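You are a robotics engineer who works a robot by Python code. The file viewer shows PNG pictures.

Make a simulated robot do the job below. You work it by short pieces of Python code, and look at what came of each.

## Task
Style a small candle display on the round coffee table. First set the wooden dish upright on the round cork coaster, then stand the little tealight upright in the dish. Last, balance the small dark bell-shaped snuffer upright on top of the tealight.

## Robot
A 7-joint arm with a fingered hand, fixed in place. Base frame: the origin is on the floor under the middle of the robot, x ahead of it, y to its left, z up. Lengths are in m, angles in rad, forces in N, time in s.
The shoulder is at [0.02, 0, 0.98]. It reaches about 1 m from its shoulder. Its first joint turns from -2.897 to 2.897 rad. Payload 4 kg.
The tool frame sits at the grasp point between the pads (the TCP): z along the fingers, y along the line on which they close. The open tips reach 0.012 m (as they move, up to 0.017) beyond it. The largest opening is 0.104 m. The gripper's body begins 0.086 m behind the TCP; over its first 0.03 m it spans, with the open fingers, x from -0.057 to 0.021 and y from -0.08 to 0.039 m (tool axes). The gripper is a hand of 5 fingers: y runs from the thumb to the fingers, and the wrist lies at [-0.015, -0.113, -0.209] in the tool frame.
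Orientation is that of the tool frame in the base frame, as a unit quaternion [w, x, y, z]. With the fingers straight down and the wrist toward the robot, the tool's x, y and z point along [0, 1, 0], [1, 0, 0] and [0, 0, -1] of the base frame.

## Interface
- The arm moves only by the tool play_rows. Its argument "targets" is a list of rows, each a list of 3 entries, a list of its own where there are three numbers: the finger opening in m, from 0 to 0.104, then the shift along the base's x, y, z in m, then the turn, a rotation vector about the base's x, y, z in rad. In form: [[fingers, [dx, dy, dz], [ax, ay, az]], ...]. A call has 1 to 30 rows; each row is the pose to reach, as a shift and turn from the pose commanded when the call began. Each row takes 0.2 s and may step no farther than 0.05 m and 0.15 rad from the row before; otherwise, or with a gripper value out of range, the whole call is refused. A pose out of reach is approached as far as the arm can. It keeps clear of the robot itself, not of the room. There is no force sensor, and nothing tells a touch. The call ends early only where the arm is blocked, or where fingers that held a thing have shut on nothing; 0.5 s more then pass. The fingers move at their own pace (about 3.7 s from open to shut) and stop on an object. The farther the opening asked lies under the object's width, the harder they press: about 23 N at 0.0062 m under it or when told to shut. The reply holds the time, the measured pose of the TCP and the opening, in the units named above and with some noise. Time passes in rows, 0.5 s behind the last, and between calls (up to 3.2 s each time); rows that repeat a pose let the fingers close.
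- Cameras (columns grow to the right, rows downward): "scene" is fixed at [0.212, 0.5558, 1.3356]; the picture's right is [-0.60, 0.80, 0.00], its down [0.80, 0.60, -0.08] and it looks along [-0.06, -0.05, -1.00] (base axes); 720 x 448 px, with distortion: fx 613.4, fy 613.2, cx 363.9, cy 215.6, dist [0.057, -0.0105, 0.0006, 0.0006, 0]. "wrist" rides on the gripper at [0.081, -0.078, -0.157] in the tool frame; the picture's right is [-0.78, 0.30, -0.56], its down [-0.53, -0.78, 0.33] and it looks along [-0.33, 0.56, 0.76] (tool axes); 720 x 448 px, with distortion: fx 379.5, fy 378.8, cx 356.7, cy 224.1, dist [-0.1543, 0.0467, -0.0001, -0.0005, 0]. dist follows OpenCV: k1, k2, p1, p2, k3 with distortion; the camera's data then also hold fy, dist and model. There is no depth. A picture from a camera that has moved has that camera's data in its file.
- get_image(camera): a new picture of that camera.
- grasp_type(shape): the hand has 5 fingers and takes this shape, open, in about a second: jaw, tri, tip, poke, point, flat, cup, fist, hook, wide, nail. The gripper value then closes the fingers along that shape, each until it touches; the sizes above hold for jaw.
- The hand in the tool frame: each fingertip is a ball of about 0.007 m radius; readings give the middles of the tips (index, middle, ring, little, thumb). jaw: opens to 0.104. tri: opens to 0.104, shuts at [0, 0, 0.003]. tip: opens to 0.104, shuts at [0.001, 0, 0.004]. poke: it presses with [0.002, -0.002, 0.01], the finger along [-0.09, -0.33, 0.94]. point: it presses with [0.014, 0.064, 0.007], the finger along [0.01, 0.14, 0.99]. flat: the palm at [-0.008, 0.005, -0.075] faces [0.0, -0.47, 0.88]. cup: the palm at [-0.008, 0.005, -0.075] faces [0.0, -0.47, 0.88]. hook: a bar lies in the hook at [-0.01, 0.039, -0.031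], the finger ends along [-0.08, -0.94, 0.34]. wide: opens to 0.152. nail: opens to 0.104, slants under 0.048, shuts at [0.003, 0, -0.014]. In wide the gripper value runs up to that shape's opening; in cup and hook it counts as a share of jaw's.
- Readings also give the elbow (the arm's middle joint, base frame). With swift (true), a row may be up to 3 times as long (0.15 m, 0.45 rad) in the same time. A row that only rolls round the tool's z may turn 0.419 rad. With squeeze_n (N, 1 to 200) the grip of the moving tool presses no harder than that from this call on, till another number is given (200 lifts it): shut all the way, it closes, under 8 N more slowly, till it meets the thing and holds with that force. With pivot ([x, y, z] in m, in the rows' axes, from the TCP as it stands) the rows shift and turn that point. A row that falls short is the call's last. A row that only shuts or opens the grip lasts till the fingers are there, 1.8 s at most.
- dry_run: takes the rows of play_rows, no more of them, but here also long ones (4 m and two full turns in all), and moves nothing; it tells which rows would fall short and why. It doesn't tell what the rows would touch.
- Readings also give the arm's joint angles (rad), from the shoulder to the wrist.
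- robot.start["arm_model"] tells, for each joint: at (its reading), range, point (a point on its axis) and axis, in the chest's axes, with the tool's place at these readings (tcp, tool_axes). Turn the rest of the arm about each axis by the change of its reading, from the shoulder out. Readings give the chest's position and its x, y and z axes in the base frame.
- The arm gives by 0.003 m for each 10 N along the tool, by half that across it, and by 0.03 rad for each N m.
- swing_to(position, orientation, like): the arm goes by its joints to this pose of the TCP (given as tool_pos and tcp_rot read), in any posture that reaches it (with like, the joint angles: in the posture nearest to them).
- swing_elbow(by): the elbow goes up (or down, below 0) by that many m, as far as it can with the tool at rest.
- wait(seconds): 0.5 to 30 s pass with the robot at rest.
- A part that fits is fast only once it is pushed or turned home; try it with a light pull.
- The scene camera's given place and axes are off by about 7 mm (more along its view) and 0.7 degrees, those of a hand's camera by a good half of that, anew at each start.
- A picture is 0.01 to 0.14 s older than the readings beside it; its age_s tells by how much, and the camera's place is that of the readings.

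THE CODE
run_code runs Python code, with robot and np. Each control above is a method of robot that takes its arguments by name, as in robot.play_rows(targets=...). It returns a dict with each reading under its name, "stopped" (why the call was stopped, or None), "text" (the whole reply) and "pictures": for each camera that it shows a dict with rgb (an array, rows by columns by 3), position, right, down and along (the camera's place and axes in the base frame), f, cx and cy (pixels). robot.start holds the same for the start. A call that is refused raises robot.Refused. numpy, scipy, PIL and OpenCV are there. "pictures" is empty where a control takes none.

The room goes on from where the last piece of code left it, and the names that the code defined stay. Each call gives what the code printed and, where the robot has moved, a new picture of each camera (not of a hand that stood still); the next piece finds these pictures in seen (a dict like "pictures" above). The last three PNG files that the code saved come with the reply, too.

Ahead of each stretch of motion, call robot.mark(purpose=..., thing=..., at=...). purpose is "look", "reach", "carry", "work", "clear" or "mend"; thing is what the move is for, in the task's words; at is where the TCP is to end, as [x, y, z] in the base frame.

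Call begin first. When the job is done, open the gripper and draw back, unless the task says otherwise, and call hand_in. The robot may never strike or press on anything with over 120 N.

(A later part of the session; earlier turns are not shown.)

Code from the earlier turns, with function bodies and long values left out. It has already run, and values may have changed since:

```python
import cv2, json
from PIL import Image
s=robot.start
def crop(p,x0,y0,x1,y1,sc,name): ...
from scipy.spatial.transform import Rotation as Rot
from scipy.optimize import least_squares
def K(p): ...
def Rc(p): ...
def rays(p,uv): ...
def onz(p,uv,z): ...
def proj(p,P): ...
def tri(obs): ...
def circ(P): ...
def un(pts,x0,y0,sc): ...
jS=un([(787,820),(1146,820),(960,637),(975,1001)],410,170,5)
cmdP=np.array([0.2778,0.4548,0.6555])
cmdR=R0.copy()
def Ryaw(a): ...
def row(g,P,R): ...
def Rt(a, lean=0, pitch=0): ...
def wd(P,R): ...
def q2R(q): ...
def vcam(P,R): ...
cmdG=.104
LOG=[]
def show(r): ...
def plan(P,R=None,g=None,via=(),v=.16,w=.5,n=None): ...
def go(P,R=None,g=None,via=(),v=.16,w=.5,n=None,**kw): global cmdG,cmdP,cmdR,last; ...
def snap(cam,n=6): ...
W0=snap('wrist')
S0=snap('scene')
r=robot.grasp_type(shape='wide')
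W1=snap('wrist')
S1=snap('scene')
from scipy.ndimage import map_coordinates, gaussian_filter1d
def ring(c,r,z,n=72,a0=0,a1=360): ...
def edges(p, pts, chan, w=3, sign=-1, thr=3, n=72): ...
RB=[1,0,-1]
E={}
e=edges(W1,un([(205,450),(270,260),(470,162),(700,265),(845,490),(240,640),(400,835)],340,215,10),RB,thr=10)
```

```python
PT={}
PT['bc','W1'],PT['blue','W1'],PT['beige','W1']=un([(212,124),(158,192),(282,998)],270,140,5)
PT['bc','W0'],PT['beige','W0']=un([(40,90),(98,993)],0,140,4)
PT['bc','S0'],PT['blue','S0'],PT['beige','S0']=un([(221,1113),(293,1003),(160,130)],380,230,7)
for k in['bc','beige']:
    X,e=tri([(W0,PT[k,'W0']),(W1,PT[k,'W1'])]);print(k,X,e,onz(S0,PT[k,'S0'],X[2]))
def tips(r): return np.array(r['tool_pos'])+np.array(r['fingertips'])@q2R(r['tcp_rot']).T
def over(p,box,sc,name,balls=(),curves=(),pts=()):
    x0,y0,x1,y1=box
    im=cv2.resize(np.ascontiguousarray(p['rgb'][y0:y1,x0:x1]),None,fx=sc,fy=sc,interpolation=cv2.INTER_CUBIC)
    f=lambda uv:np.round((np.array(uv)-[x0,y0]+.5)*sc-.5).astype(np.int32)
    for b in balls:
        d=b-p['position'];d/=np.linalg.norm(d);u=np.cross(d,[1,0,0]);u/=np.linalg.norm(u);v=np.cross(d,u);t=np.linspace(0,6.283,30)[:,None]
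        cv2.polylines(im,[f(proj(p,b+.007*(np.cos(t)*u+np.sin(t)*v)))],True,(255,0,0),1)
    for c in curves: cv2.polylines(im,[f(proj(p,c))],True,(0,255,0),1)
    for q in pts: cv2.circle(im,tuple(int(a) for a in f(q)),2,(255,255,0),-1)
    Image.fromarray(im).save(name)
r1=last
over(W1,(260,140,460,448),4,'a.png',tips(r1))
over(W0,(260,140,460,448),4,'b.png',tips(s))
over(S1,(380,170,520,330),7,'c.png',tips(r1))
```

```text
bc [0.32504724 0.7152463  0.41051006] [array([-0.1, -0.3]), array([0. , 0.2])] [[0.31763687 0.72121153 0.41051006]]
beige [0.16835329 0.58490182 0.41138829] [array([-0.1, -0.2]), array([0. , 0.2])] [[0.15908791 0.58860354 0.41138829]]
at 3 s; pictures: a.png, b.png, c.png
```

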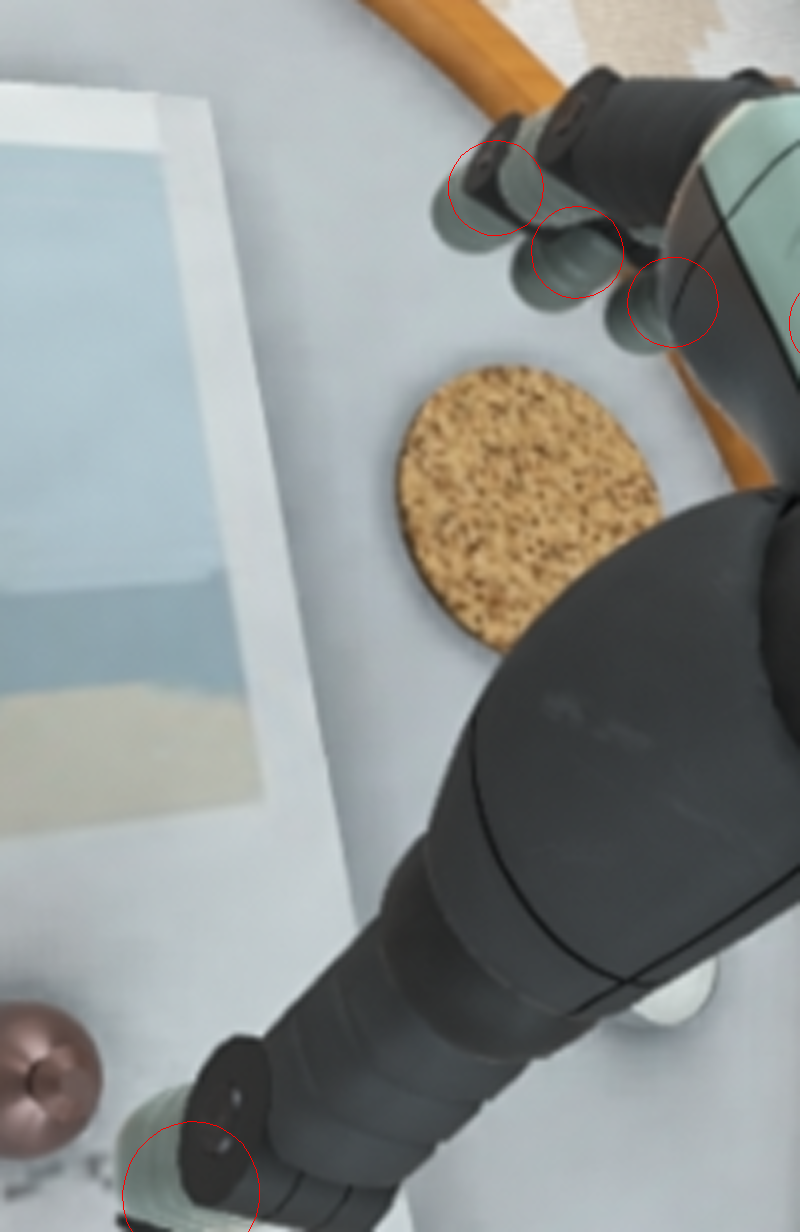

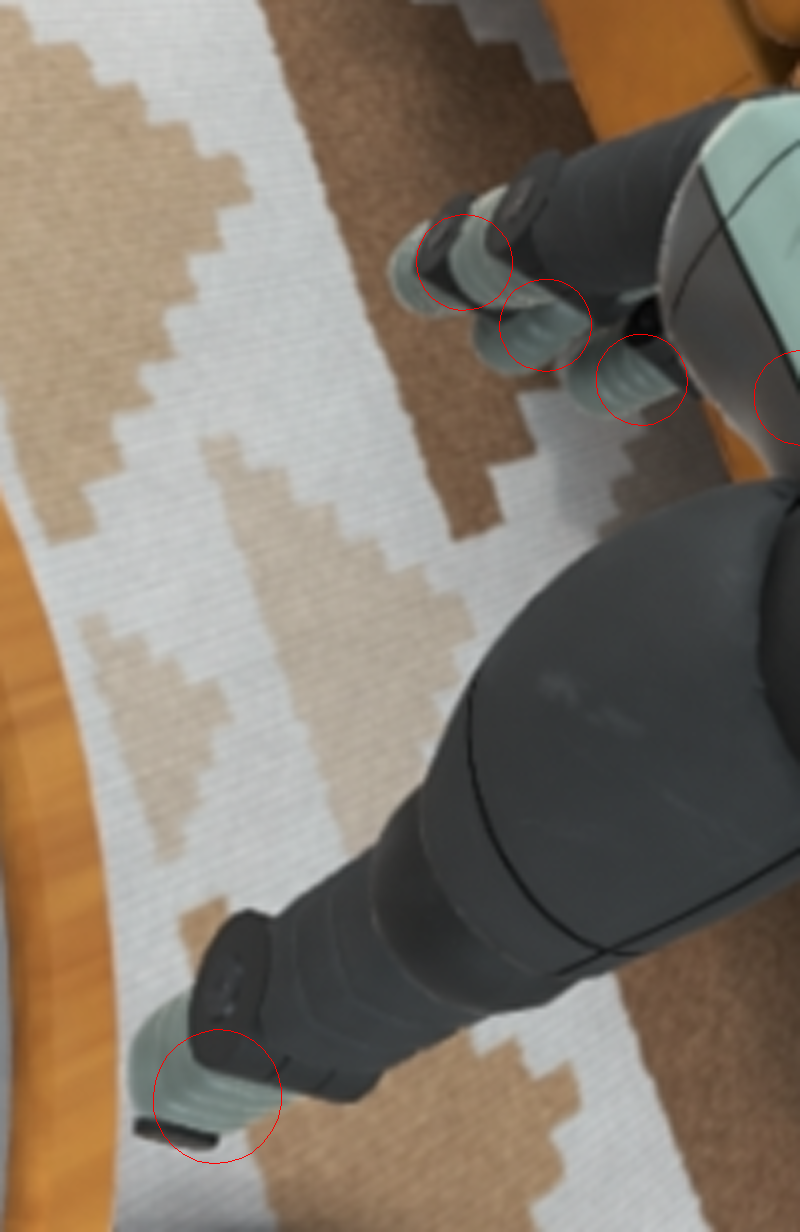

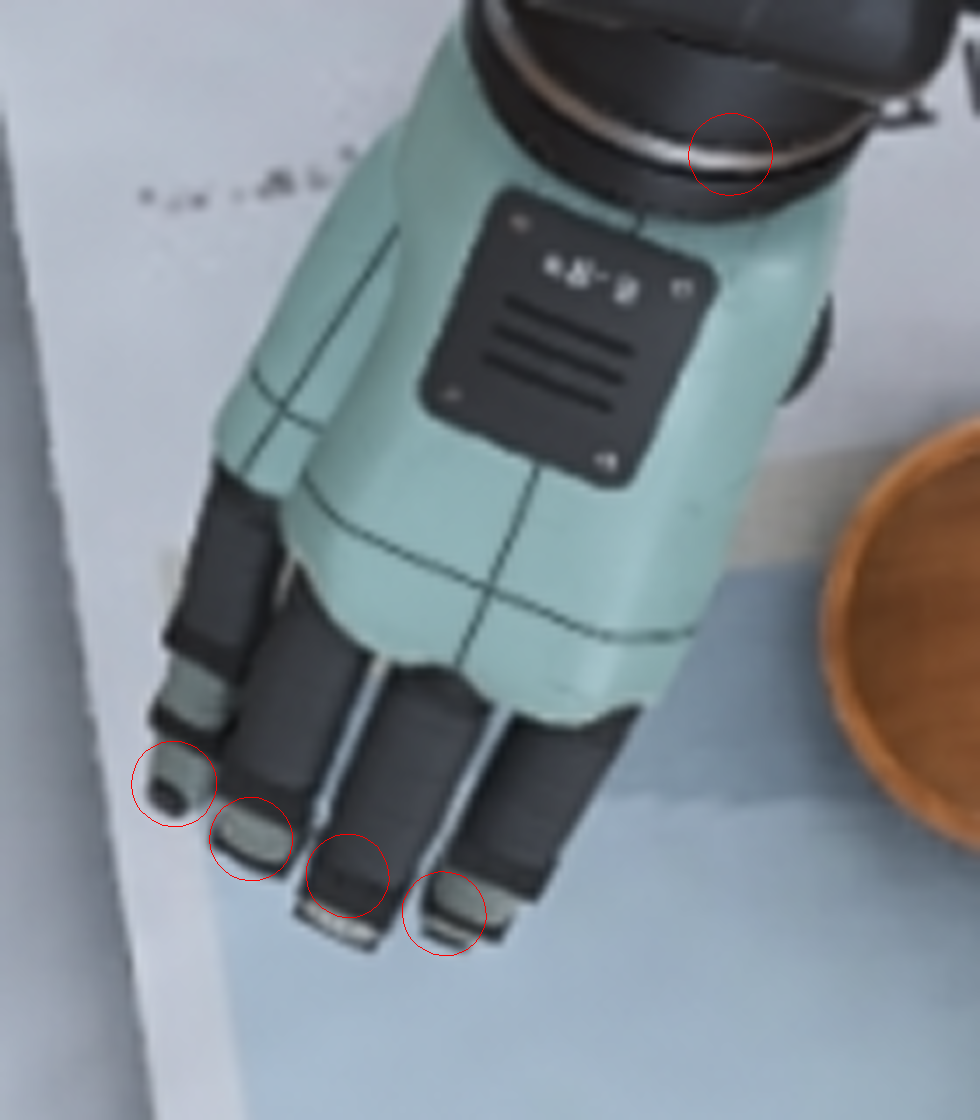

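```python
V={'S0':S0,'S1':S1,'W0':W0,'W1':W1}
TIP=[] # (view, 3D point, pixel)
for i,q in enumerate(un([(477,207),(556,267),(648,310)],260,140,4)): TIP.append(('W1',tips(r1)[i],q))
for i,q in enumerate(un([(436,270),(518,332),(608,376)],260,140,4)): TIP.append(('W0',tips(s)[i],q))
TIP.append(('W0',tips(s)[4],un([(193,1075)],260,140,4)[0]));TIP.append(('W1',tips(r1)[4],un([(183,1168)],260,140,4)[0]))
def adj(p,d):
    q=dict(p);C=Rc(p);q['position']=p['position']+C@d[:3];C=C@Rot.from_rotvec(d[3:]).as_matrix()
    q['right'],q['down'],q['along']=C.T;return q
C0={'coast':[.31,.553,.382,.05],'dish':[.074,.743,.43,.048]}
P0={'bc':[.325,.715,.411],'beige':[.168,.585,.411],'blue':[.3,.71,.411]}
SAMEZ=[['bc','beige','blue']]
def BA(tipsig=3.):
    global CAM,SOL,DW,DS
    vs=[v for v in V if v[0]=='W'];cs=list(C0);ps=list(P0)
    x0=np.r_[np.zeros(12+6*len(vs)),np.ravel([C0[c] for c in cs]),np.ravel([P0[c] for c in ps])]
    def unpack(x):
        cam={v:adj(V[v],x[6:12]) for v in V if v[0]=='S'}
        for i,v in enumerate(vs): cam[v]=adj(V[v],x[:6]+x[12+6*i:18+6*i])
        o=12+6*len(vs);sol={c:x[o+4*i:o+4*i+4] for i,c in enumerate(cs)};o+=4*len(cs)
        sol.update({c:x[o+3*i:o+3*i+3] for i,c in enumerate(ps)});return cam,sol
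    def res(x):
        cam,sol=unpack(x)
        R=[x[:3]/.0025,x[3:6]/.0045,x[6:9]/[.005,.005,.009],x[9:12]/.008]
        for i in range(len(vs)): R+=[x[12+6*i:15+6*i]/.0005,x[15+6*i:18+6*i]/.001]
        for (c,v),e in E.items():
            a=sol[c];P=onz(cam[v],e,a[2]);d=np.linalg.norm(P[:,:2]-a[:2],axis=1)-a[3]
            R.append(d*cam[v]['f']/np.linalg.norm(a[:3]-cam[v]['position'])/(.3*np.sqrt(max(1,len(e)/8))))
        for (c,v),q in PT.items(): R.append((proj(cam[v],sol[c])[0]-q)/.5)
        for v,P,q in TIP: R.append((proj(cam[v],P)[0]-q)/tipsig/2)
        for g in SAMEZ: R.append(np.array([sol[a][2]-sol[g[0]][2] for a in g[1:]])/.0002)
        return np.concatenate(R)
    o=least_squares(res,x0,x_scale=.001,loss='soft_l1',f_scale=2);CAM,SOL=unpack(o.x);sd=unpack(np.sqrt(np.diag(np.linalg.inv(o.jac.T@o.jac))))[1]
    DW=o.x[:6];DS=o.x[6:12]
    print('cost',o.cost,'wrist',np.round(DW,4),'scene',np.round(DS,4))
    for k in SOL: print(k,np.round(SOL[k],4),np.round(sd[k],4))
E['jar','S0']=jS
E['jar','W1']=np.array([(30,62),(75,72),(105,94),(116,122),(105,151),(70,174),(30,181),(3,176)],float)
C0['jar']=[.11,.85,.525,.046]
BA()
over(CAM['W1'],(0,40,240,400),3,'a.png',curves=[ring(SOL[k][:2],SOL[k][3],SOL[k][2]) for k in['jar','dish']]+[ring(SOL['jar'][:2],SOL['jar'][3],SOL['bc'][2])])
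```

```text
cost 31.58377077885335 wrist [ 0.0026 -0.0004 -0.0032 -0.0004 -0.0012 -0.0004] scene [-0.0044  0.0021  0.0059 -0.0009 -0.0027  0.0064]
coast [0.3093 0.5526 0.3859 0.0499] [0.0021 0.0016 0.0031 0.0002]
dish [0.0725 0.7409 0.4389 0.047 ] [0.0017 0.0015 0.0031 0.0003]
jar [0.1096 0.8463 0.5361 0.0449] [0.0019 0.0018 0.0028 0.0003]
bc [0.3234 0.7141 0.4158] [0.0023 0.0017 0.003 ]
beige [0.1671 0.5842 0.4158] [0.0017 0.0014 0.003 ]
blue [0.297  0.7124 0.4158] [0.0023 0.0017 0.003 ]
at 3 s; pictures: a.png
```

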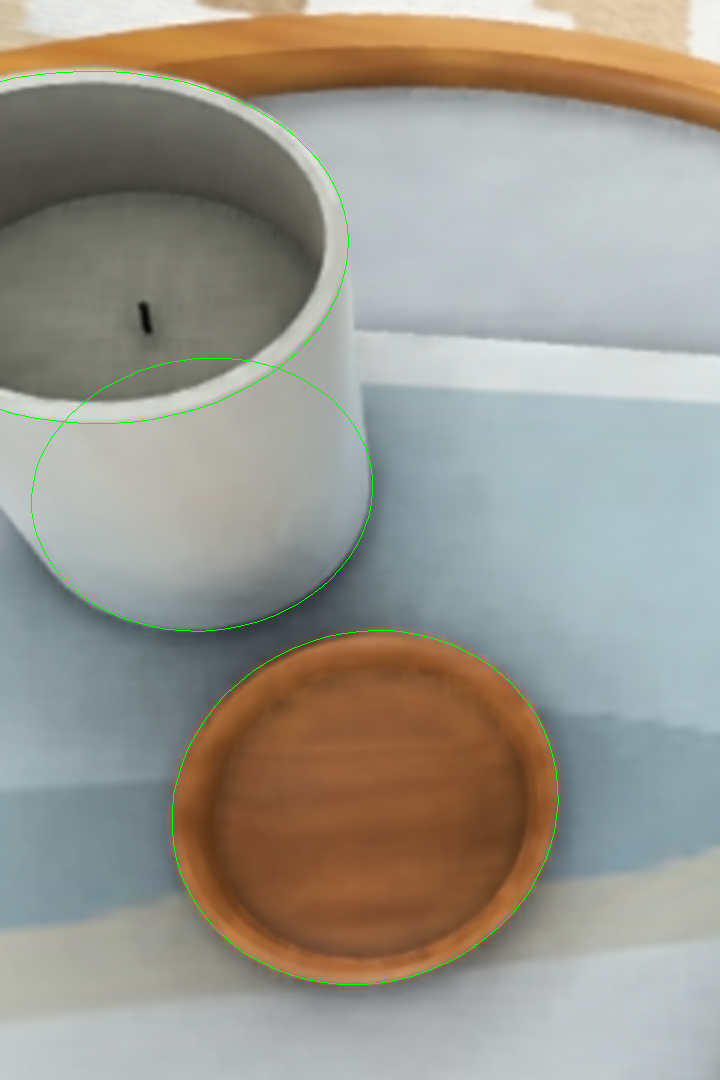

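```python
RD=Rt(20,12)
print(wd([.071,.746,.426],RD))
t=robot.dry_run(targets=[row(.118,[.074,.736,.483],RD),row(.118,[.071,.748,.421],RD)])['text'];print(t)
if t.startswith('every'):
    robot.mark(purpose='reach',thing='wooden dish',at=[.071,.746,.428])
    r2=go([.074,.736,.483],RD,.118,via=[[.085,.712,.57]])
    W2=snap('wrist');S2=snap('scene');V['W2']=W2;V['S2']=S2
    over(adj(W2,DW),(180,130,480,448),3,'a.png',tips(r2),curves=[ring(SOL[k][:2],SOL[k][3],SOL[k][2]) for k in['jar','dish']]+[ring(SOL['jar'][:2],SOL['jar'][3],SOL['bc'][2])])
```

```text
0.7427597148703816
every row is in reach
fingertips at the last pose, as now bent (base frame): [[0.133, 0.777, 0.425], [0.14, 0.761, 0.421], [0.147, 0.745, 0.421], [0.15, 0.727, 0.438], [0.006, 0.724, 0.425]]
{'stopped': None, 'time': 5.7, 'tool_pos': [0.0732, 0.7353, 0.4833], 'tcp_rot': [-0.084, 0.57, 0.815, 0.059], 'opening': 0.1189, 'fingertips': [[0.0069, 0.0648, -0.0005], [-0.0106, 0.0663, -0.0004], [-0.0285, 0.0665, -0.004], [-0.0423, 0.0646, -0.0245], [-0.0001, -0.0658, -0.0024]], 'joint angles': [-1.855, 1.703, -0.62, 0.744, -0.091, 0.52, 1.791]}
err [-0.0008 -0.0007  0.0003] [-0.0034 -0.0017  0.0011]
at 6 s; pictures: scene, wrist, a.png
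```

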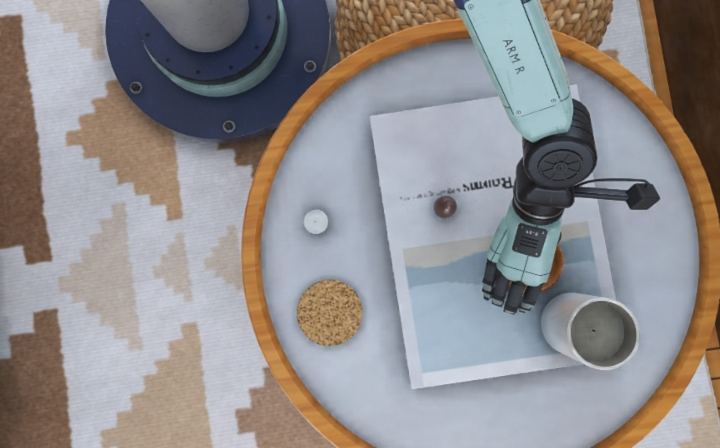

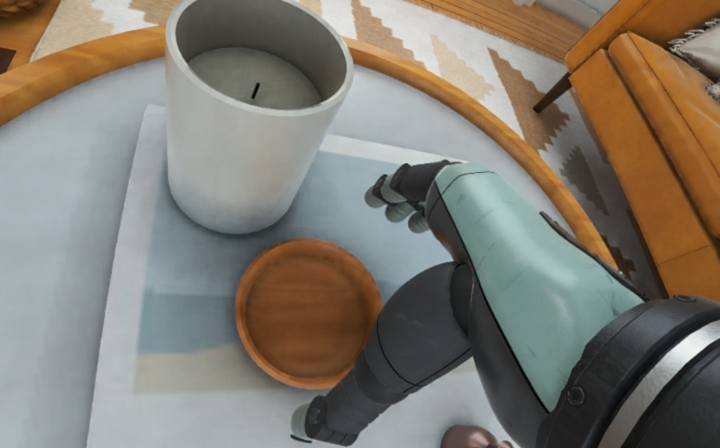

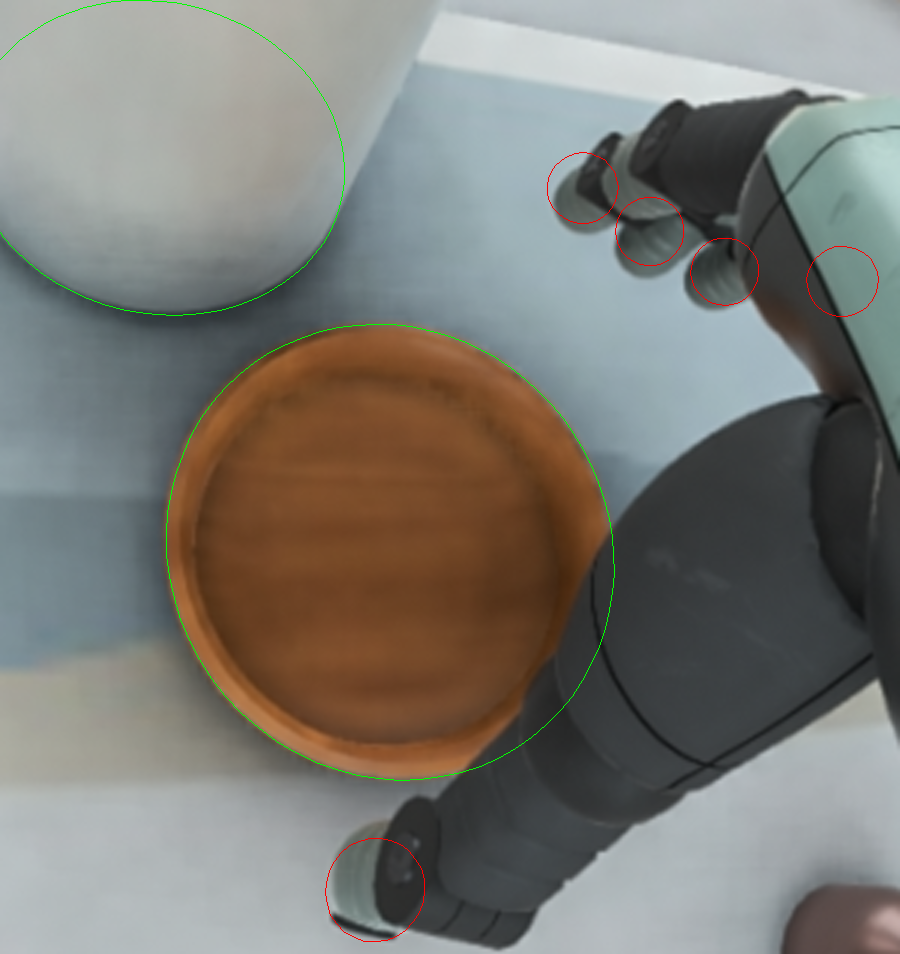

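```python
a=SOL['dish'];e=edges(W2,proj(adj(W2,DW),ring(a[:2],a[3],a[2])),RB,thr=10)
E['dish','W2']=e[~((e[:,0]>328)&(e[:,1]>298))]
E['jar','W2']=np.array([(165,30),(178,66),(215,97),(280,116),(333,103),(354,68),(340,33)],float)
E['floor','W2']=un([(196,540),(225,445),(290,392),(370,375),(470,402),(535,470),(562,560),(240,670),(320,730),(400,744),(480,724)],180,130,3)
E['floor','W1']=un([(222,560),(270,385),(400,258),(620,200),(790,235),(900,345),(950,500),(880,720),(720,845),(560,870),(380,828),(260,710)],40,235,7)
E['floor','S0']=un([(457,455),(728,455),(592,320),(592,590)],410,170,5)
C0['floor']=[.072,.741,.425,.04]
BA()
crop(W2,225,228,395,398,7,'a.png');crop(W2,120,90,220,410,3,'b.png');crop(W2,425,410,525,448,10,'c.png')
```

```text
cost 73.59192109301648 wrist [ 0.0031 -0.0008 -0.0031 -0.0029 -0.004   0.0002] scene [-0.004   0.0033  0.0051  0.0009 -0.0027  0.0055]
coast [0.3087 0.5529 0.3848 0.0499] [0.0019 0.0015 0.0029 0.0002]
dish [0.0718 0.7412 0.4393 0.0469] [0.0016 0.0012 0.0026 0.0002]
jar [0.1089 0.8464 0.5372 0.045 ] [0.0018 0.0013 0.0024 0.0002]
floor [0.0717 0.7409 0.4289 0.0395] [0.0016 0.0013 0.0027 0.0002]
bc [0.3228 0.7145 0.4155] [0.0021 0.0016 0.0028]
beige [0.1664 0.5846 0.4155] [0.0016 0.0013 0.0028]
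blue [0.2962 0.7128 0.4155] [0.0021 0.0015 0.0028]
at 6 s; pictures: a.png, b.png, c.png
```

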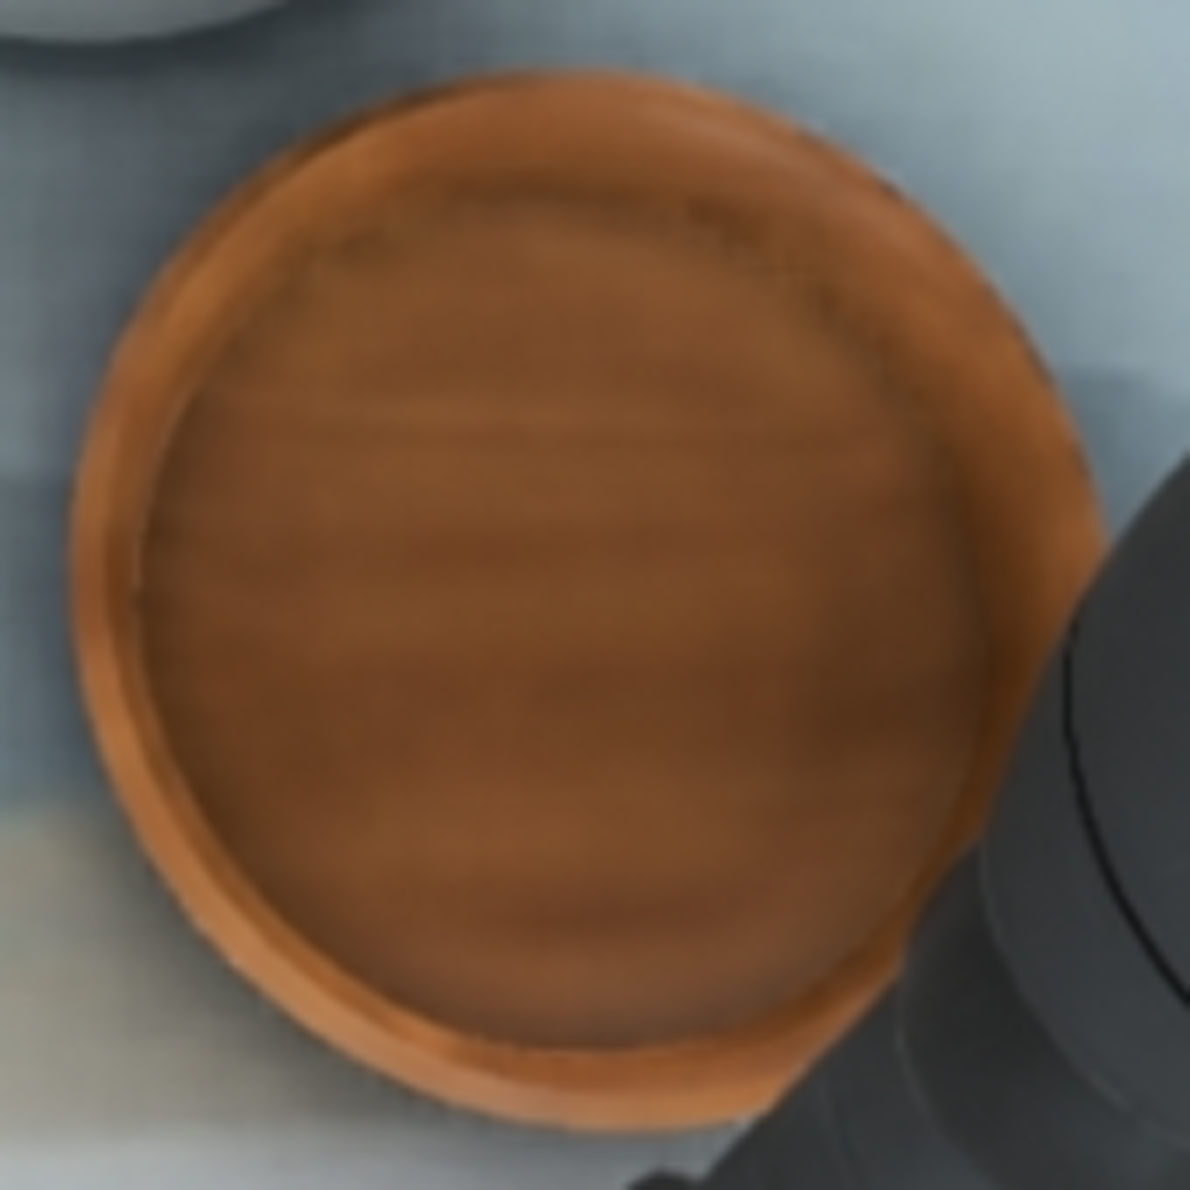

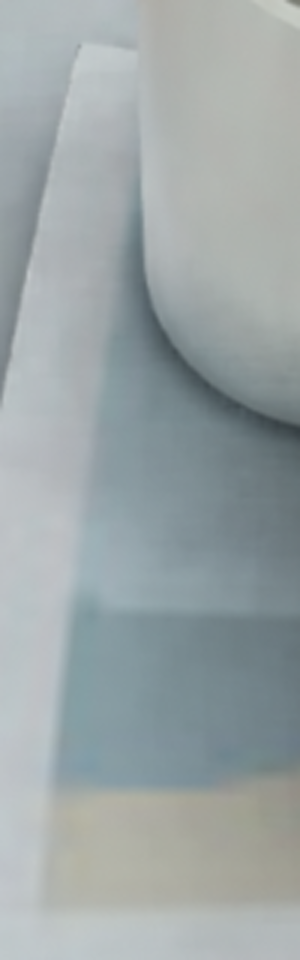

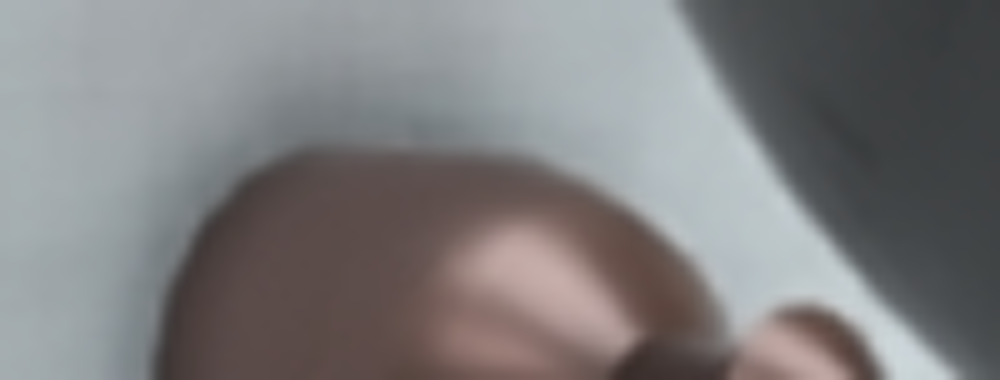

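```python
def grip(g,n=1,**kw):
    global cmdG,last
    r=robot.play_rows(targets=[[float(g),[0,0,0],[0,0,0]]]*n,**kw);cmdG=g;last=r;LOG.append(r);show(r)
    print('err',np.round(np.array(r['tool_pos'])-cmdP,4))
    if r['stopped']: print(r['text'])
    return r
GD=np.array([.0706,.745,.432])
robot.mark(purpose='reach',thing='wooden dish',at=GD.tolist())
r3=go(GD,RD,.114,v=.08)
W3=snap('wrist')
if not r3['stopped'] and np.linalg.norm(np.array(r3['tool_pos'])-GD)<.003:
    r4=grip(0,squeeze_n=10);print(r4['text'])
    W4=snap('wrist');S4=snap('scene')
    over(adj(W4,DW),(180,130,480,448),3,'a.png',tips(r4),curves=[ring(SOL[k][:2],SOL[k][3],SOL[k][2]) for k in['dish']])
over(adj(W3,DW),(180,130,480,448),3,'b.png',tips(r3),curves=[ring(SOL[k][:2],SOL[k][3],SOL[k][2]) for k in['dish']])
```

```text
{'stopped': None, 'time': 7.2, 'tool_pos': [0.0704, 0.7442, 0.4337], 'tcp_rot': [-0.084, 0.57, 0.815, 0.059], 'opening': 0.1144, 'fingertips': [[0.0062, 0.0635, -0.0005], [-0.0109, 0.064, 0.0008], [-0.0272, 0.0647, -0.003], [-0.0423, 0.0618, -0.0221], [0.0002, -0.0647, -0.0014]], 'joint angles': [-1.789, 1.869, -0.644, 0.482, -0.096, 0.613, 1.836]}
err [-0.0002 -0.0008  0.0017] [-0.0034 -0.0017  0.0011]
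{'stopped': None, 'time': 12.9, 'tool_pos': [0.0705, 0.745, 0.4355], 'tcp_rot': [-0.08, 0.569, 0.816, 0.063], 'opening': 0.035, 'fingertips': [[0.0045, -0.0015, 0.0024], [-0.0104, 0.0502, 0.0035], [-0.027, 0.0399, 0.0001], [-0.0429, 0.0593, -0.0215], [0.0, -0.0166, 0.0012]], 'joint angles': [-1.794, 1.868, -0.653, 0.483, -0.099, 0.616, 1.841]}
err [-0.0001  0.      0.0035]
time: 12.9
tool_pos: [0.0705, 0.745, 0.4355]
tcp_rot: [-0.08, 0.569, 0.816, 0.063]
opening: 0.035
shape: wide
fingertips: [[0.0045, -0.0015, 0.0024], [-0.0104, 0.0502, 0.0035], [-0.027, 0.0399, 0.0001], [-0.0429, 0.0593, -0.0215], [0.0, -0.0166, 0.0012]]
joint angles: [-1.794, 1.868, -0.653, 0.483, -0.099, 0.616, 1.841]
elbow: [-0.0604, 0.3548, 0.8671]
joints allow a turn about the tool's z of: [0.175, -2.094]
chest position: [-0.0002, 0.0003, 0.9801]
chest axes: [[1.0, 0.0, 0.0], [0.0, 1.0, 0.0002], [0.0, -0.0002, 1.0]]
at 14 s; pictures: scene, wrist, a.png, b.png
```

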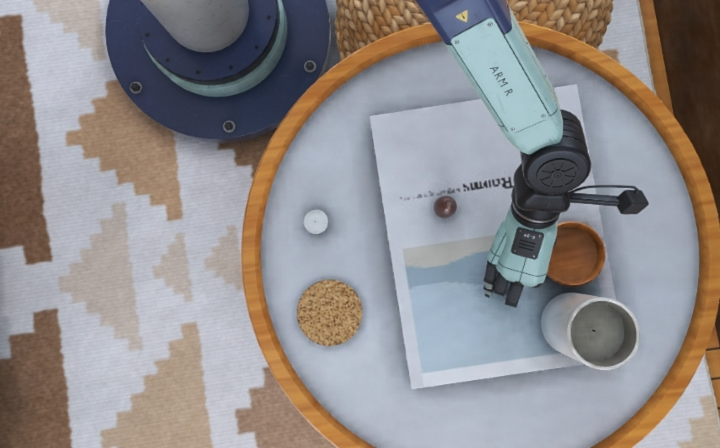

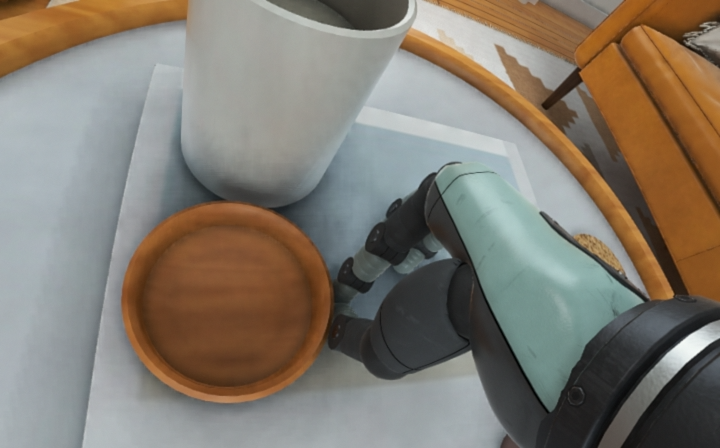

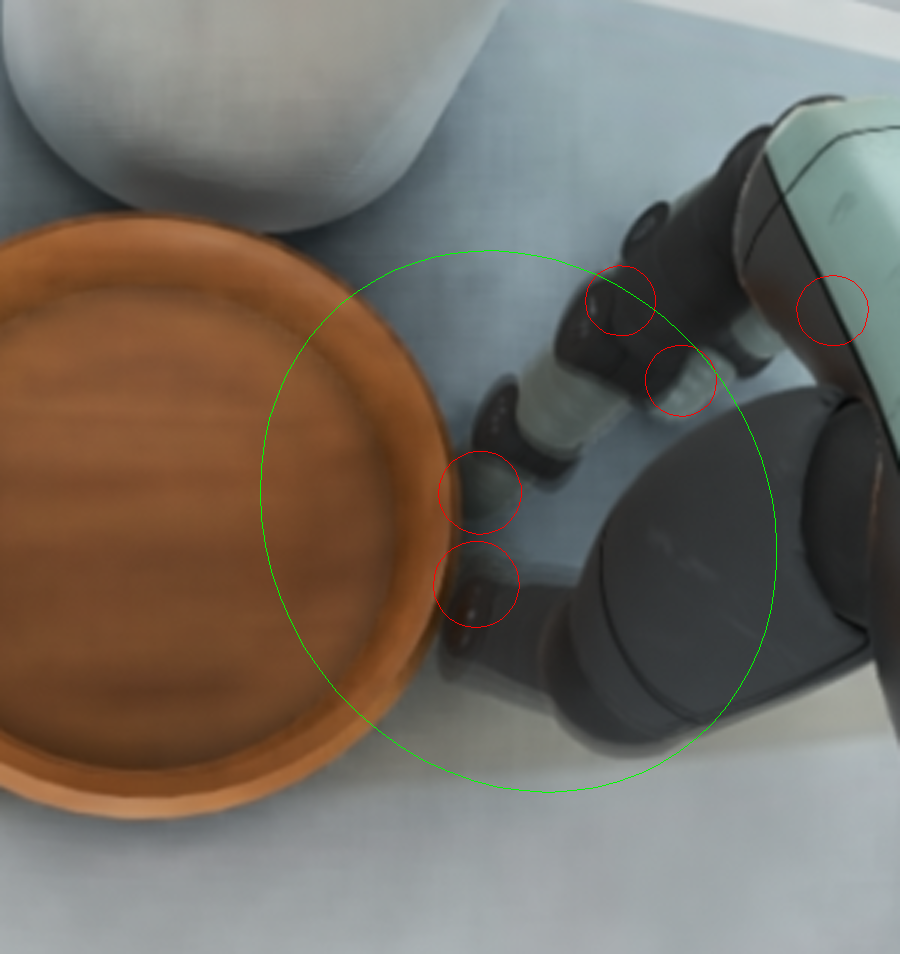

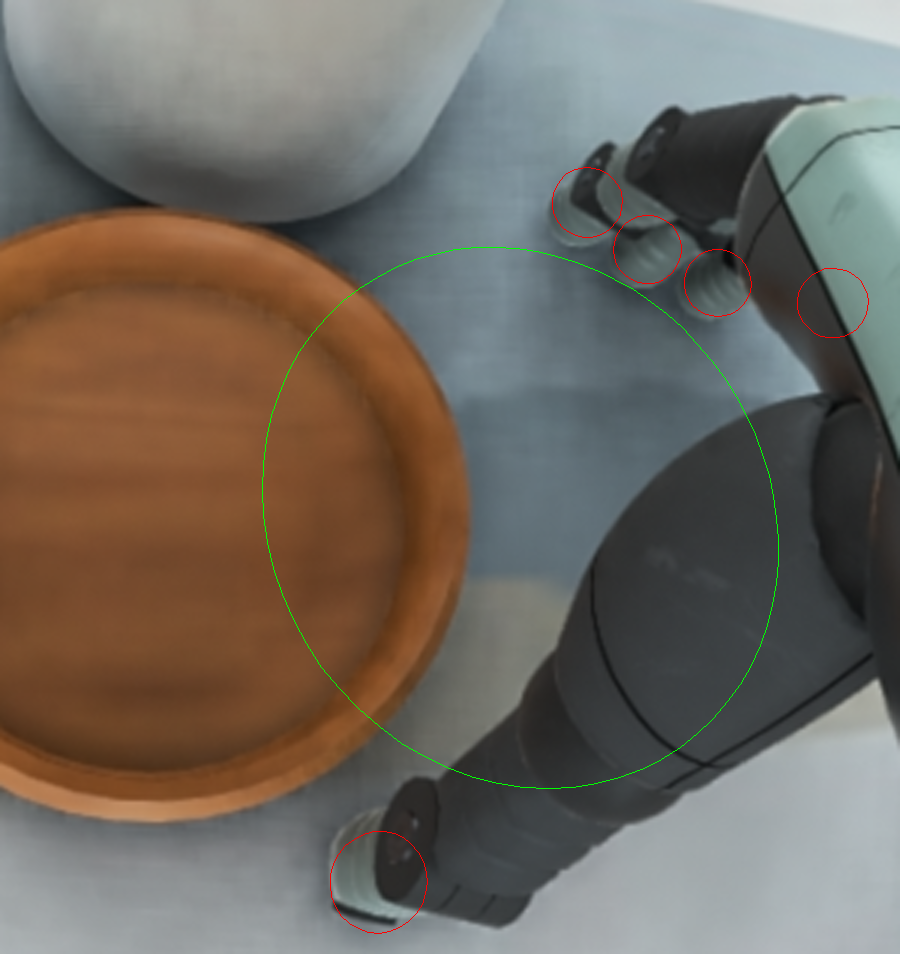

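```python
rr=robot.get_image(camera='wrist');print(rr['text'])
print('tips r3',tips(r3));print('tips r4',tips(r4))
W5=snap('wrist');S5=snap('scene')
V['W5']=W5;V['S5']=S5;V['W3']=W3
e=edges(W5,[(122,305),(150,235),(220,201),(290,220),(333,295),(305,372),(230,403),(160,380)],RB,thr=10,w=4)
E['dish2','W5']=e[~((e[:,0]>322)&(e[:,1]>280))]
e=edges(S5,[(606,254),(597,232),(574,222),(574,286),(597,277),(552,276),(543,254)],RB,thr=10)
E['dish2','S5']=e[(e[:,0]>560)]
C0['dish2']=[.03,.78,.439,.047];SAMEZ.append(['dish','dish2'])
BA()
d=SOL['jar'][:2]-SOL['dish2'][:2];print(np.linalg.norm(d),np.degrees(np.arctan2(d[1],d[0])),SOL['dish2']-SOL['dish'])
cv=[ring(SOL[k][:2],SOL[k][3],SOL[k][2]) for k in['jar','dish2']]+[ring(SOL['jar'][:2],SOL['jar'][3],SOL['bc'][2])]
over(CAM['W5'],(80,0,560,448),2,'a.png',curves=cv)
over(CAM['S5'],(420,170,660,390),5,'b.png',curves=cv)
Image.fromarray(np.clip(np.abs(S5['rgb'].astype(int)-S0['rgb'])*3,0,255).astype(np.uint8)).save('c.png')
```

```text
taken
tips r3 [[0.12799991 0.77158641 0.43548185]
 [0.13412225 0.75628408 0.4307168 ]
 [0.14051916 0.74080678 0.43110772]
 [0.1441976  0.7222605  0.44671972]
 [0.00965577 0.72192198 0.4350848 ]]
tips r4 [[0.06742216 0.7490819  0.43404226]
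 [0.12094932 0.75342113 0.43056028]
 [0.11711935 0.73396556 0.43041101]
 [0.1420024  0.72185731 0.44857564]
 [0.05484692 0.73951342 0.4341294 ]]
cost 80.39244433815465 wrist [ 0.0031 -0.0006 -0.0038 -0.002  -0.0035  0.0011] scene [-0.0042  0.002   0.0047 -0.0006 -0.002   0.0064]
coast [0.3086 0.5532 0.3858 0.0499] [0.0019 0.0015 0.0029 0.0002]
dish [0.0718 0.7415 0.4402 0.0468] [0.0016 0.0012 0.0026 0.0002]
jar [0.1089 0.8466 0.538  0.045 ] [0.0018 0.0013 0.0024 0.0002]
floor [0.0717 0.7412 0.4298 0.0395] [0.0016 0.0012 0.0027 0.0002]
dish2 [0.0278 0.7841 0.4403 0.0465] [0.0016 0.0012 0.0026 0.0003]
bc [0.3228 0.7147 0.4163] [0.0021 0.0015 0.0028]
beige [0.1663 0.5849 0.4163] [0.0016 0.0013 0.0028]
blue [0.2963 0.713  0.4163] [0.0021 0.0015 0.0028]
0.10250018759165228 37.63557289854337 [-4.40307032e-02  4.25297801e-02  2.98271351e-05 -2.91336461e-04]
at 17 s; pictures: a.png, b.png, c.png
```

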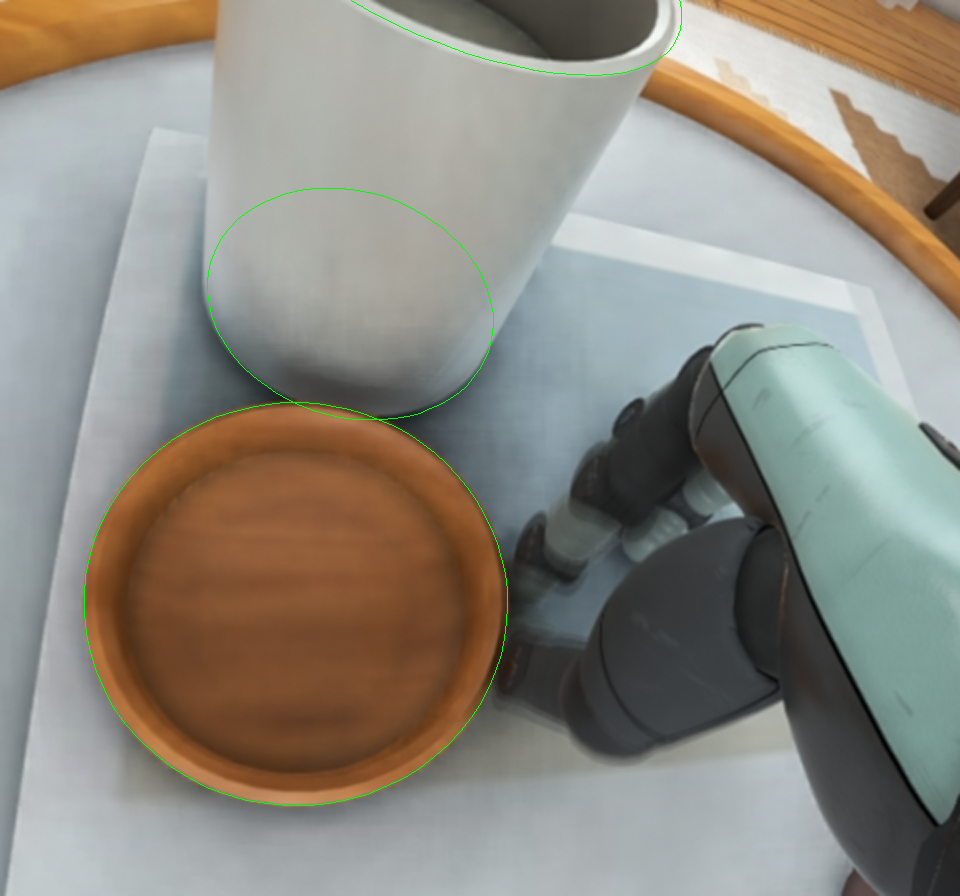

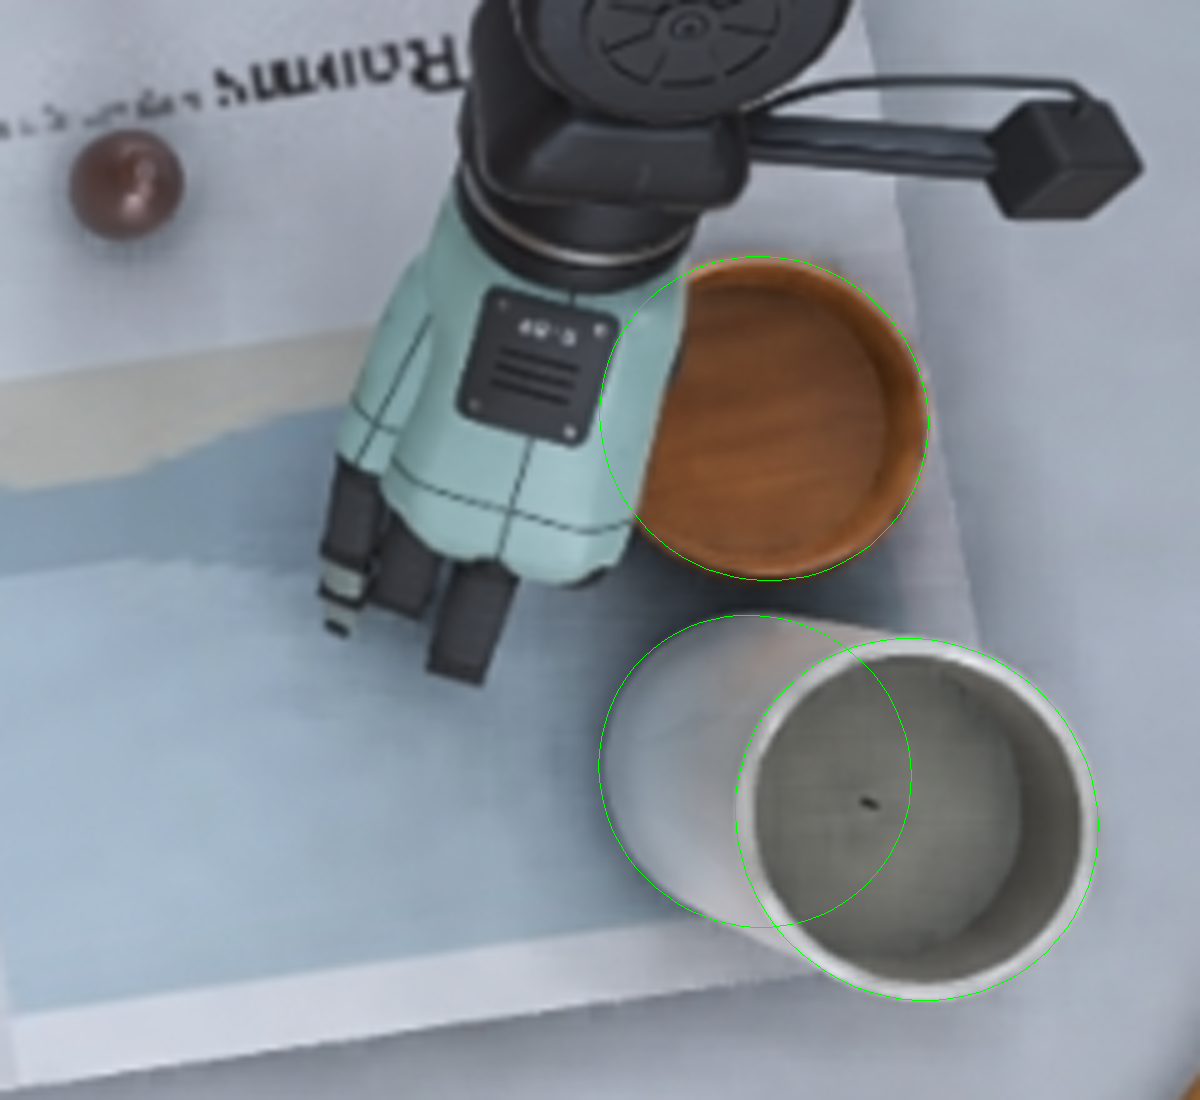

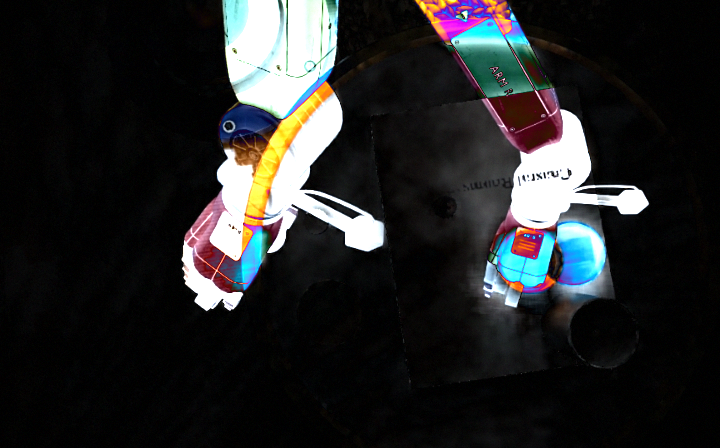

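```python
ZFIX={'bc':(.4232,.001)}
def adj(p,d,fs=0):
    q=dict(p);C=Rc(p);q['position']=p['position']+C@d[:3];C=C@Rot.from_rotvec(d[3:6]).as_matrix()
    q['right'],q['down'],q['along']=C.T;q['f']=p['f']*(1+fs);q['fy']=p['fy']*(1+fs);return q
def BA(tipsig=2.,fsig=.004):
    global CAM,SOL,DW,DS,FS
    vs=[v for v in V if v[0]=='W'];cs=list(C0);ps=list(P0)
    x0=np.r_[np.zeros(14+6*len(vs)),np.ravel([C0[c] for c in cs]),np.ravel([P0[c] for c in ps])]
    def unpack(x):
        cam={v:adj(V[v],x[6:12],x[13]) for v in V if v[0]=='S'}
        for i,v in enumerate(vs): cam[v]=adj(V[v],x[:6]+x[14+6*i:20+6*i],x[12])
        o=14+6*len(vs);sol={c:x[o+4*i:o+4*i+4] for i,c in enumerate(cs)};o+=4*len(cs)
        sol.update({c:x[o+3*i:o+3*i+3] for i,c in enumerate(ps)});return cam,sol
    def res(x):
        cam,sol=unpack(x)
        R=[x[:3]/[.003,.003,.006],x[3:6]/.005,x[6:9]/[.005,.005,.011],x[9:12]/.008,x[12:14]/fsig]
        for i in range(len(vs)): R+=[x[14+6*i:17+6*i]/.0005,x[17+6*i:20+6*i]/.001]
        for (c,v),e in E.items():
            a=sol[c];P=onz(cam[v],e,a[2]);d=np.linalg.norm(P[:,:2]-a[:2],axis=1)-a[3]
            sg=.3*np.sqrt(len(e)/8) if len(e)>15 else 1.0
            R.append(d*cam[v]['f']/np.linalg.norm(a[:3]-cam[v]['position'])/sg)
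        for (c,v),q in PT.items(): R.append((proj(cam[v],sol[c])[0]-q)/.5)
        for v,P,q in TIP: R.append((proj(cam[v],P)[0]-q)/tipsig/2)
        for g in SAMEZ: R.append(np.array([sol[a][2]-sol[g[0]][2] for a in g[1:]])/.0002)
        for k,(z,sg) in ZFIX.items(): R.append([(sol[k][2]-z)/sg])
        return np.concatenate(R)
    o=least_squares(res,x0,x_scale=.001,loss='soft_l1',f_scale=2);CAM,SOL=unpack(o.x);sd=unpack(np.sqrt(np.diag(np.linalg.inv(o.jac.T@o.jac))))[1]
    DW=o.x[:6];DS=o.x[6:12];FS=o.x[12:14]
    print('cost',o.cost,'wrist',np.round(DW,4),'scene',np.round(DS,4),'f',FS)
    for k in SOL: print(k,np.round(SOL[k],4),np.round(sd[k],4))
aw=lambda p:adj(p,DW,FS[0]); as_=lambda p:adj(p,DS,FS[1])
ZFIX={};BA();ZFIX={'bc':(.4232,.001)};BA()
over(CAM['W2'],(180,130,480,448),3,'a.png',tips(r2),curves=[ring(SOL[k][:2],SOL[k][3],SOL[k][2]) for k in['jar','dish']]+[ring(SOL['jar'][:2],SOL['jar'][3],SOL['bc'][2])])
H=np.array([(0.006,0.066,0,.008),(-0.011,0.066,0,.008),(-0.028,0.066,-0.004,.008),(-0.043,0.065,-0.024,.008),(0.01,0.07,-0.035,.009),(-0.01,0.075,-0.035,.009),(-0.03,0.07,-0.04,.009),(-0.047,0.06,-0.05,.009),(0.013,0.035,-0.07,.011),(-0.047,0.03,-0.07,.011),(-.047,0,-.085,.011),(0.012,-0.02,-0.1,.012),(-0.046,-0.02,-0.11,.012),(0,-0.066,0,.009),(0.005,-0.055,-0.06,.018),(-.015,-.05,-.125,.04),(-.015,-.113,-.209,.06),(.081,-.078,-.157,.03)])
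def clr(P,R):
    Q=np.array(P)+H[:,:3]@R.T;j=SOL['jar']
    dr=np.linalg.norm(Q[:,:2]-j[:2],axis=1)-j[3];dz=np.maximum(Q[:,2]-j[2],0)
    return (np.where(dr>0,np.hypot(dr,dz),np.where(dz>0,dz,dr))-H[:,3]).min()
for a,l in [(110,-10),(115,-10),(115,-13),(120,-12),(120,-15),(125,-15)]:
    R=Rt(a,l);G=np.r_[SOL['dish2'][:2],.438]+.004*Ryaw(a)[:,0]
    print(a,l,G,round(wd(G,R),4),round(clr(G,R),4),robot.dry_run(targets=[row(.118,G+[0,-.015,.06],R),row(.118,G-[0,0,.003],R)])['text'])
```

```text
cost 27.310065820465137 wrist [ 0.0035 -0.0007 -0.0071  0.0015 -0.0034  0.0003] scene [-0.0021  0.0004  0.0021 -0.0023 -0.0034  0.0047] f [0.00233597 0.00018318]
coast [0.3083 0.5542 0.3885 0.0499] [0.0019 0.0013 0.003  0.0002]
dish [0.0711 0.7419 0.4429 0.0469] [0.0015 0.001  0.0025 0.0002]
jar [0.1075 0.8469 0.5412 0.045 ] [0.0017 0.0011 0.0024 0.0003]
floor [0.071  0.7416 0.4324 0.0396] [0.0015 0.001  0.0028 0.0003]
dish2 [0.0271 0.7843 0.443  0.0466] [0.0015 0.001  0.0025 0.0003]
bc [0.322  0.7157 0.4191] [0.0021 0.0013 0.0028]
beige [0.1659 0.5856 0.4191] [0.0015 0.0011 0.0028]
blue [0.2956 0.7139 0.4191] [0.0021 0.0013 0.0028]
cost 28.23155699306338 wrist [ 0.0037 -0.0011 -0.0096  0.0018 -0.0039 -0.0011] scene [-0.0014  0.0003  0.0019 -0.0017 -0.0025  0.0033] f [0.00186875 0.00025205]
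coast [0.3065 0.5552 0.3921 0.0497] [0.0013 0.0011 0.0014 0.0002]
dish [0.0698 0.742  0.4459 0.0468] [0.0012 0.001  0.0014 0.0001]
jar [0.106  0.8469 0.5438 0.0449] [0.0014 0.0011 0.0015 0.0003]
floor [0.0697 0.7417 0.4354 0.0395] [0.0012 0.001  0.0018 0.0003]
dish2 [0.0258 0.7843 0.4459 0.0464] [0.0012 0.001  0.0014 0.0002]
bc [0.3199 0.7161 0.4227] [0.0014 0.0013 0.001 ]
beige [0.1645 0.5862 0.4227] [0.0011 0.001  0.001 ]
blue [0.2935 0.7143 0.4228] [0.0014 0.0012 0.001 ]
110 -10 [0.02205202 0.78294296 0.438     ] 0.7482 0.0108 every row is in reach
fingertips at the last pose, as now bent (base frame): [[0.017, 0.781, 0.431], [0.016, 0.832, 0.434], [0.038, 0.819, 0.44], [0.038, 0.852, 0.463], [0.029, 0.766, 0.433]]
115 -10 [0.02218556 0.78262057 0.438     ] 0.7501 0.0135 every row is in reach
fingertips at the last pose, as now bent (base frame): [[0.019, 0.779, 0.431], [0.011, 0.831, 0.434], [0.035, 0.82, 0.44], [0.032, 0.853, 0.463], [0.03, 0.767, 0.433]]
115 -13 [0.02218556 0.78262057 0.438     ] 0.7462 0.0176 every row is in reach
fingertips at the last pose, as now bent (base frame): [[0.02, 0.777, 0.432], [0.012, 0.831, 0.435], [0.034, 0.819, 0.441], [0.031, 0.852, 0.465], [0.029, 0.769, 0.433]]
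120 -12 [0.02234669 0.78231104 0.438     ] 0.7497 0.0191 every row is in reach
fingertips at the last pose, as now bent (base frame): [[0.021, 0.776, 0.433], [0.009, 0.829, 0.435], [0.031, 0.82, 0.441], [0.026, 0.853, 0.465], [0.03, 0.77, 0.434]]
120 -15 [0.02234669 0.78231104 0.438     ] 0.7453 0.0232 every row is in reach
fingertips at the last pose, as now bent (base frame): [[0.021, 0.776, 0.433], [0.009, 0.829, 0.435], [0.032, 0.819, 0.442], [0.024, 0.852, 0.467], [0.03, 0.771, 0.434]]
125 -15 [0.02253418 0.78201673 0.438     ] 0.7475 0.0262 every row is in reach
fingertips at the last pose, as now bent (base frame): [[0.022, 0.776, 0.433], [0.005, 0.827, 0.435], [0.029, 0.819, 0.442], [0.018, 0.851, 0.467], [0.031, 0.771, 0.434]]
at 20 s; pictures: scene, wrist, a.png
```

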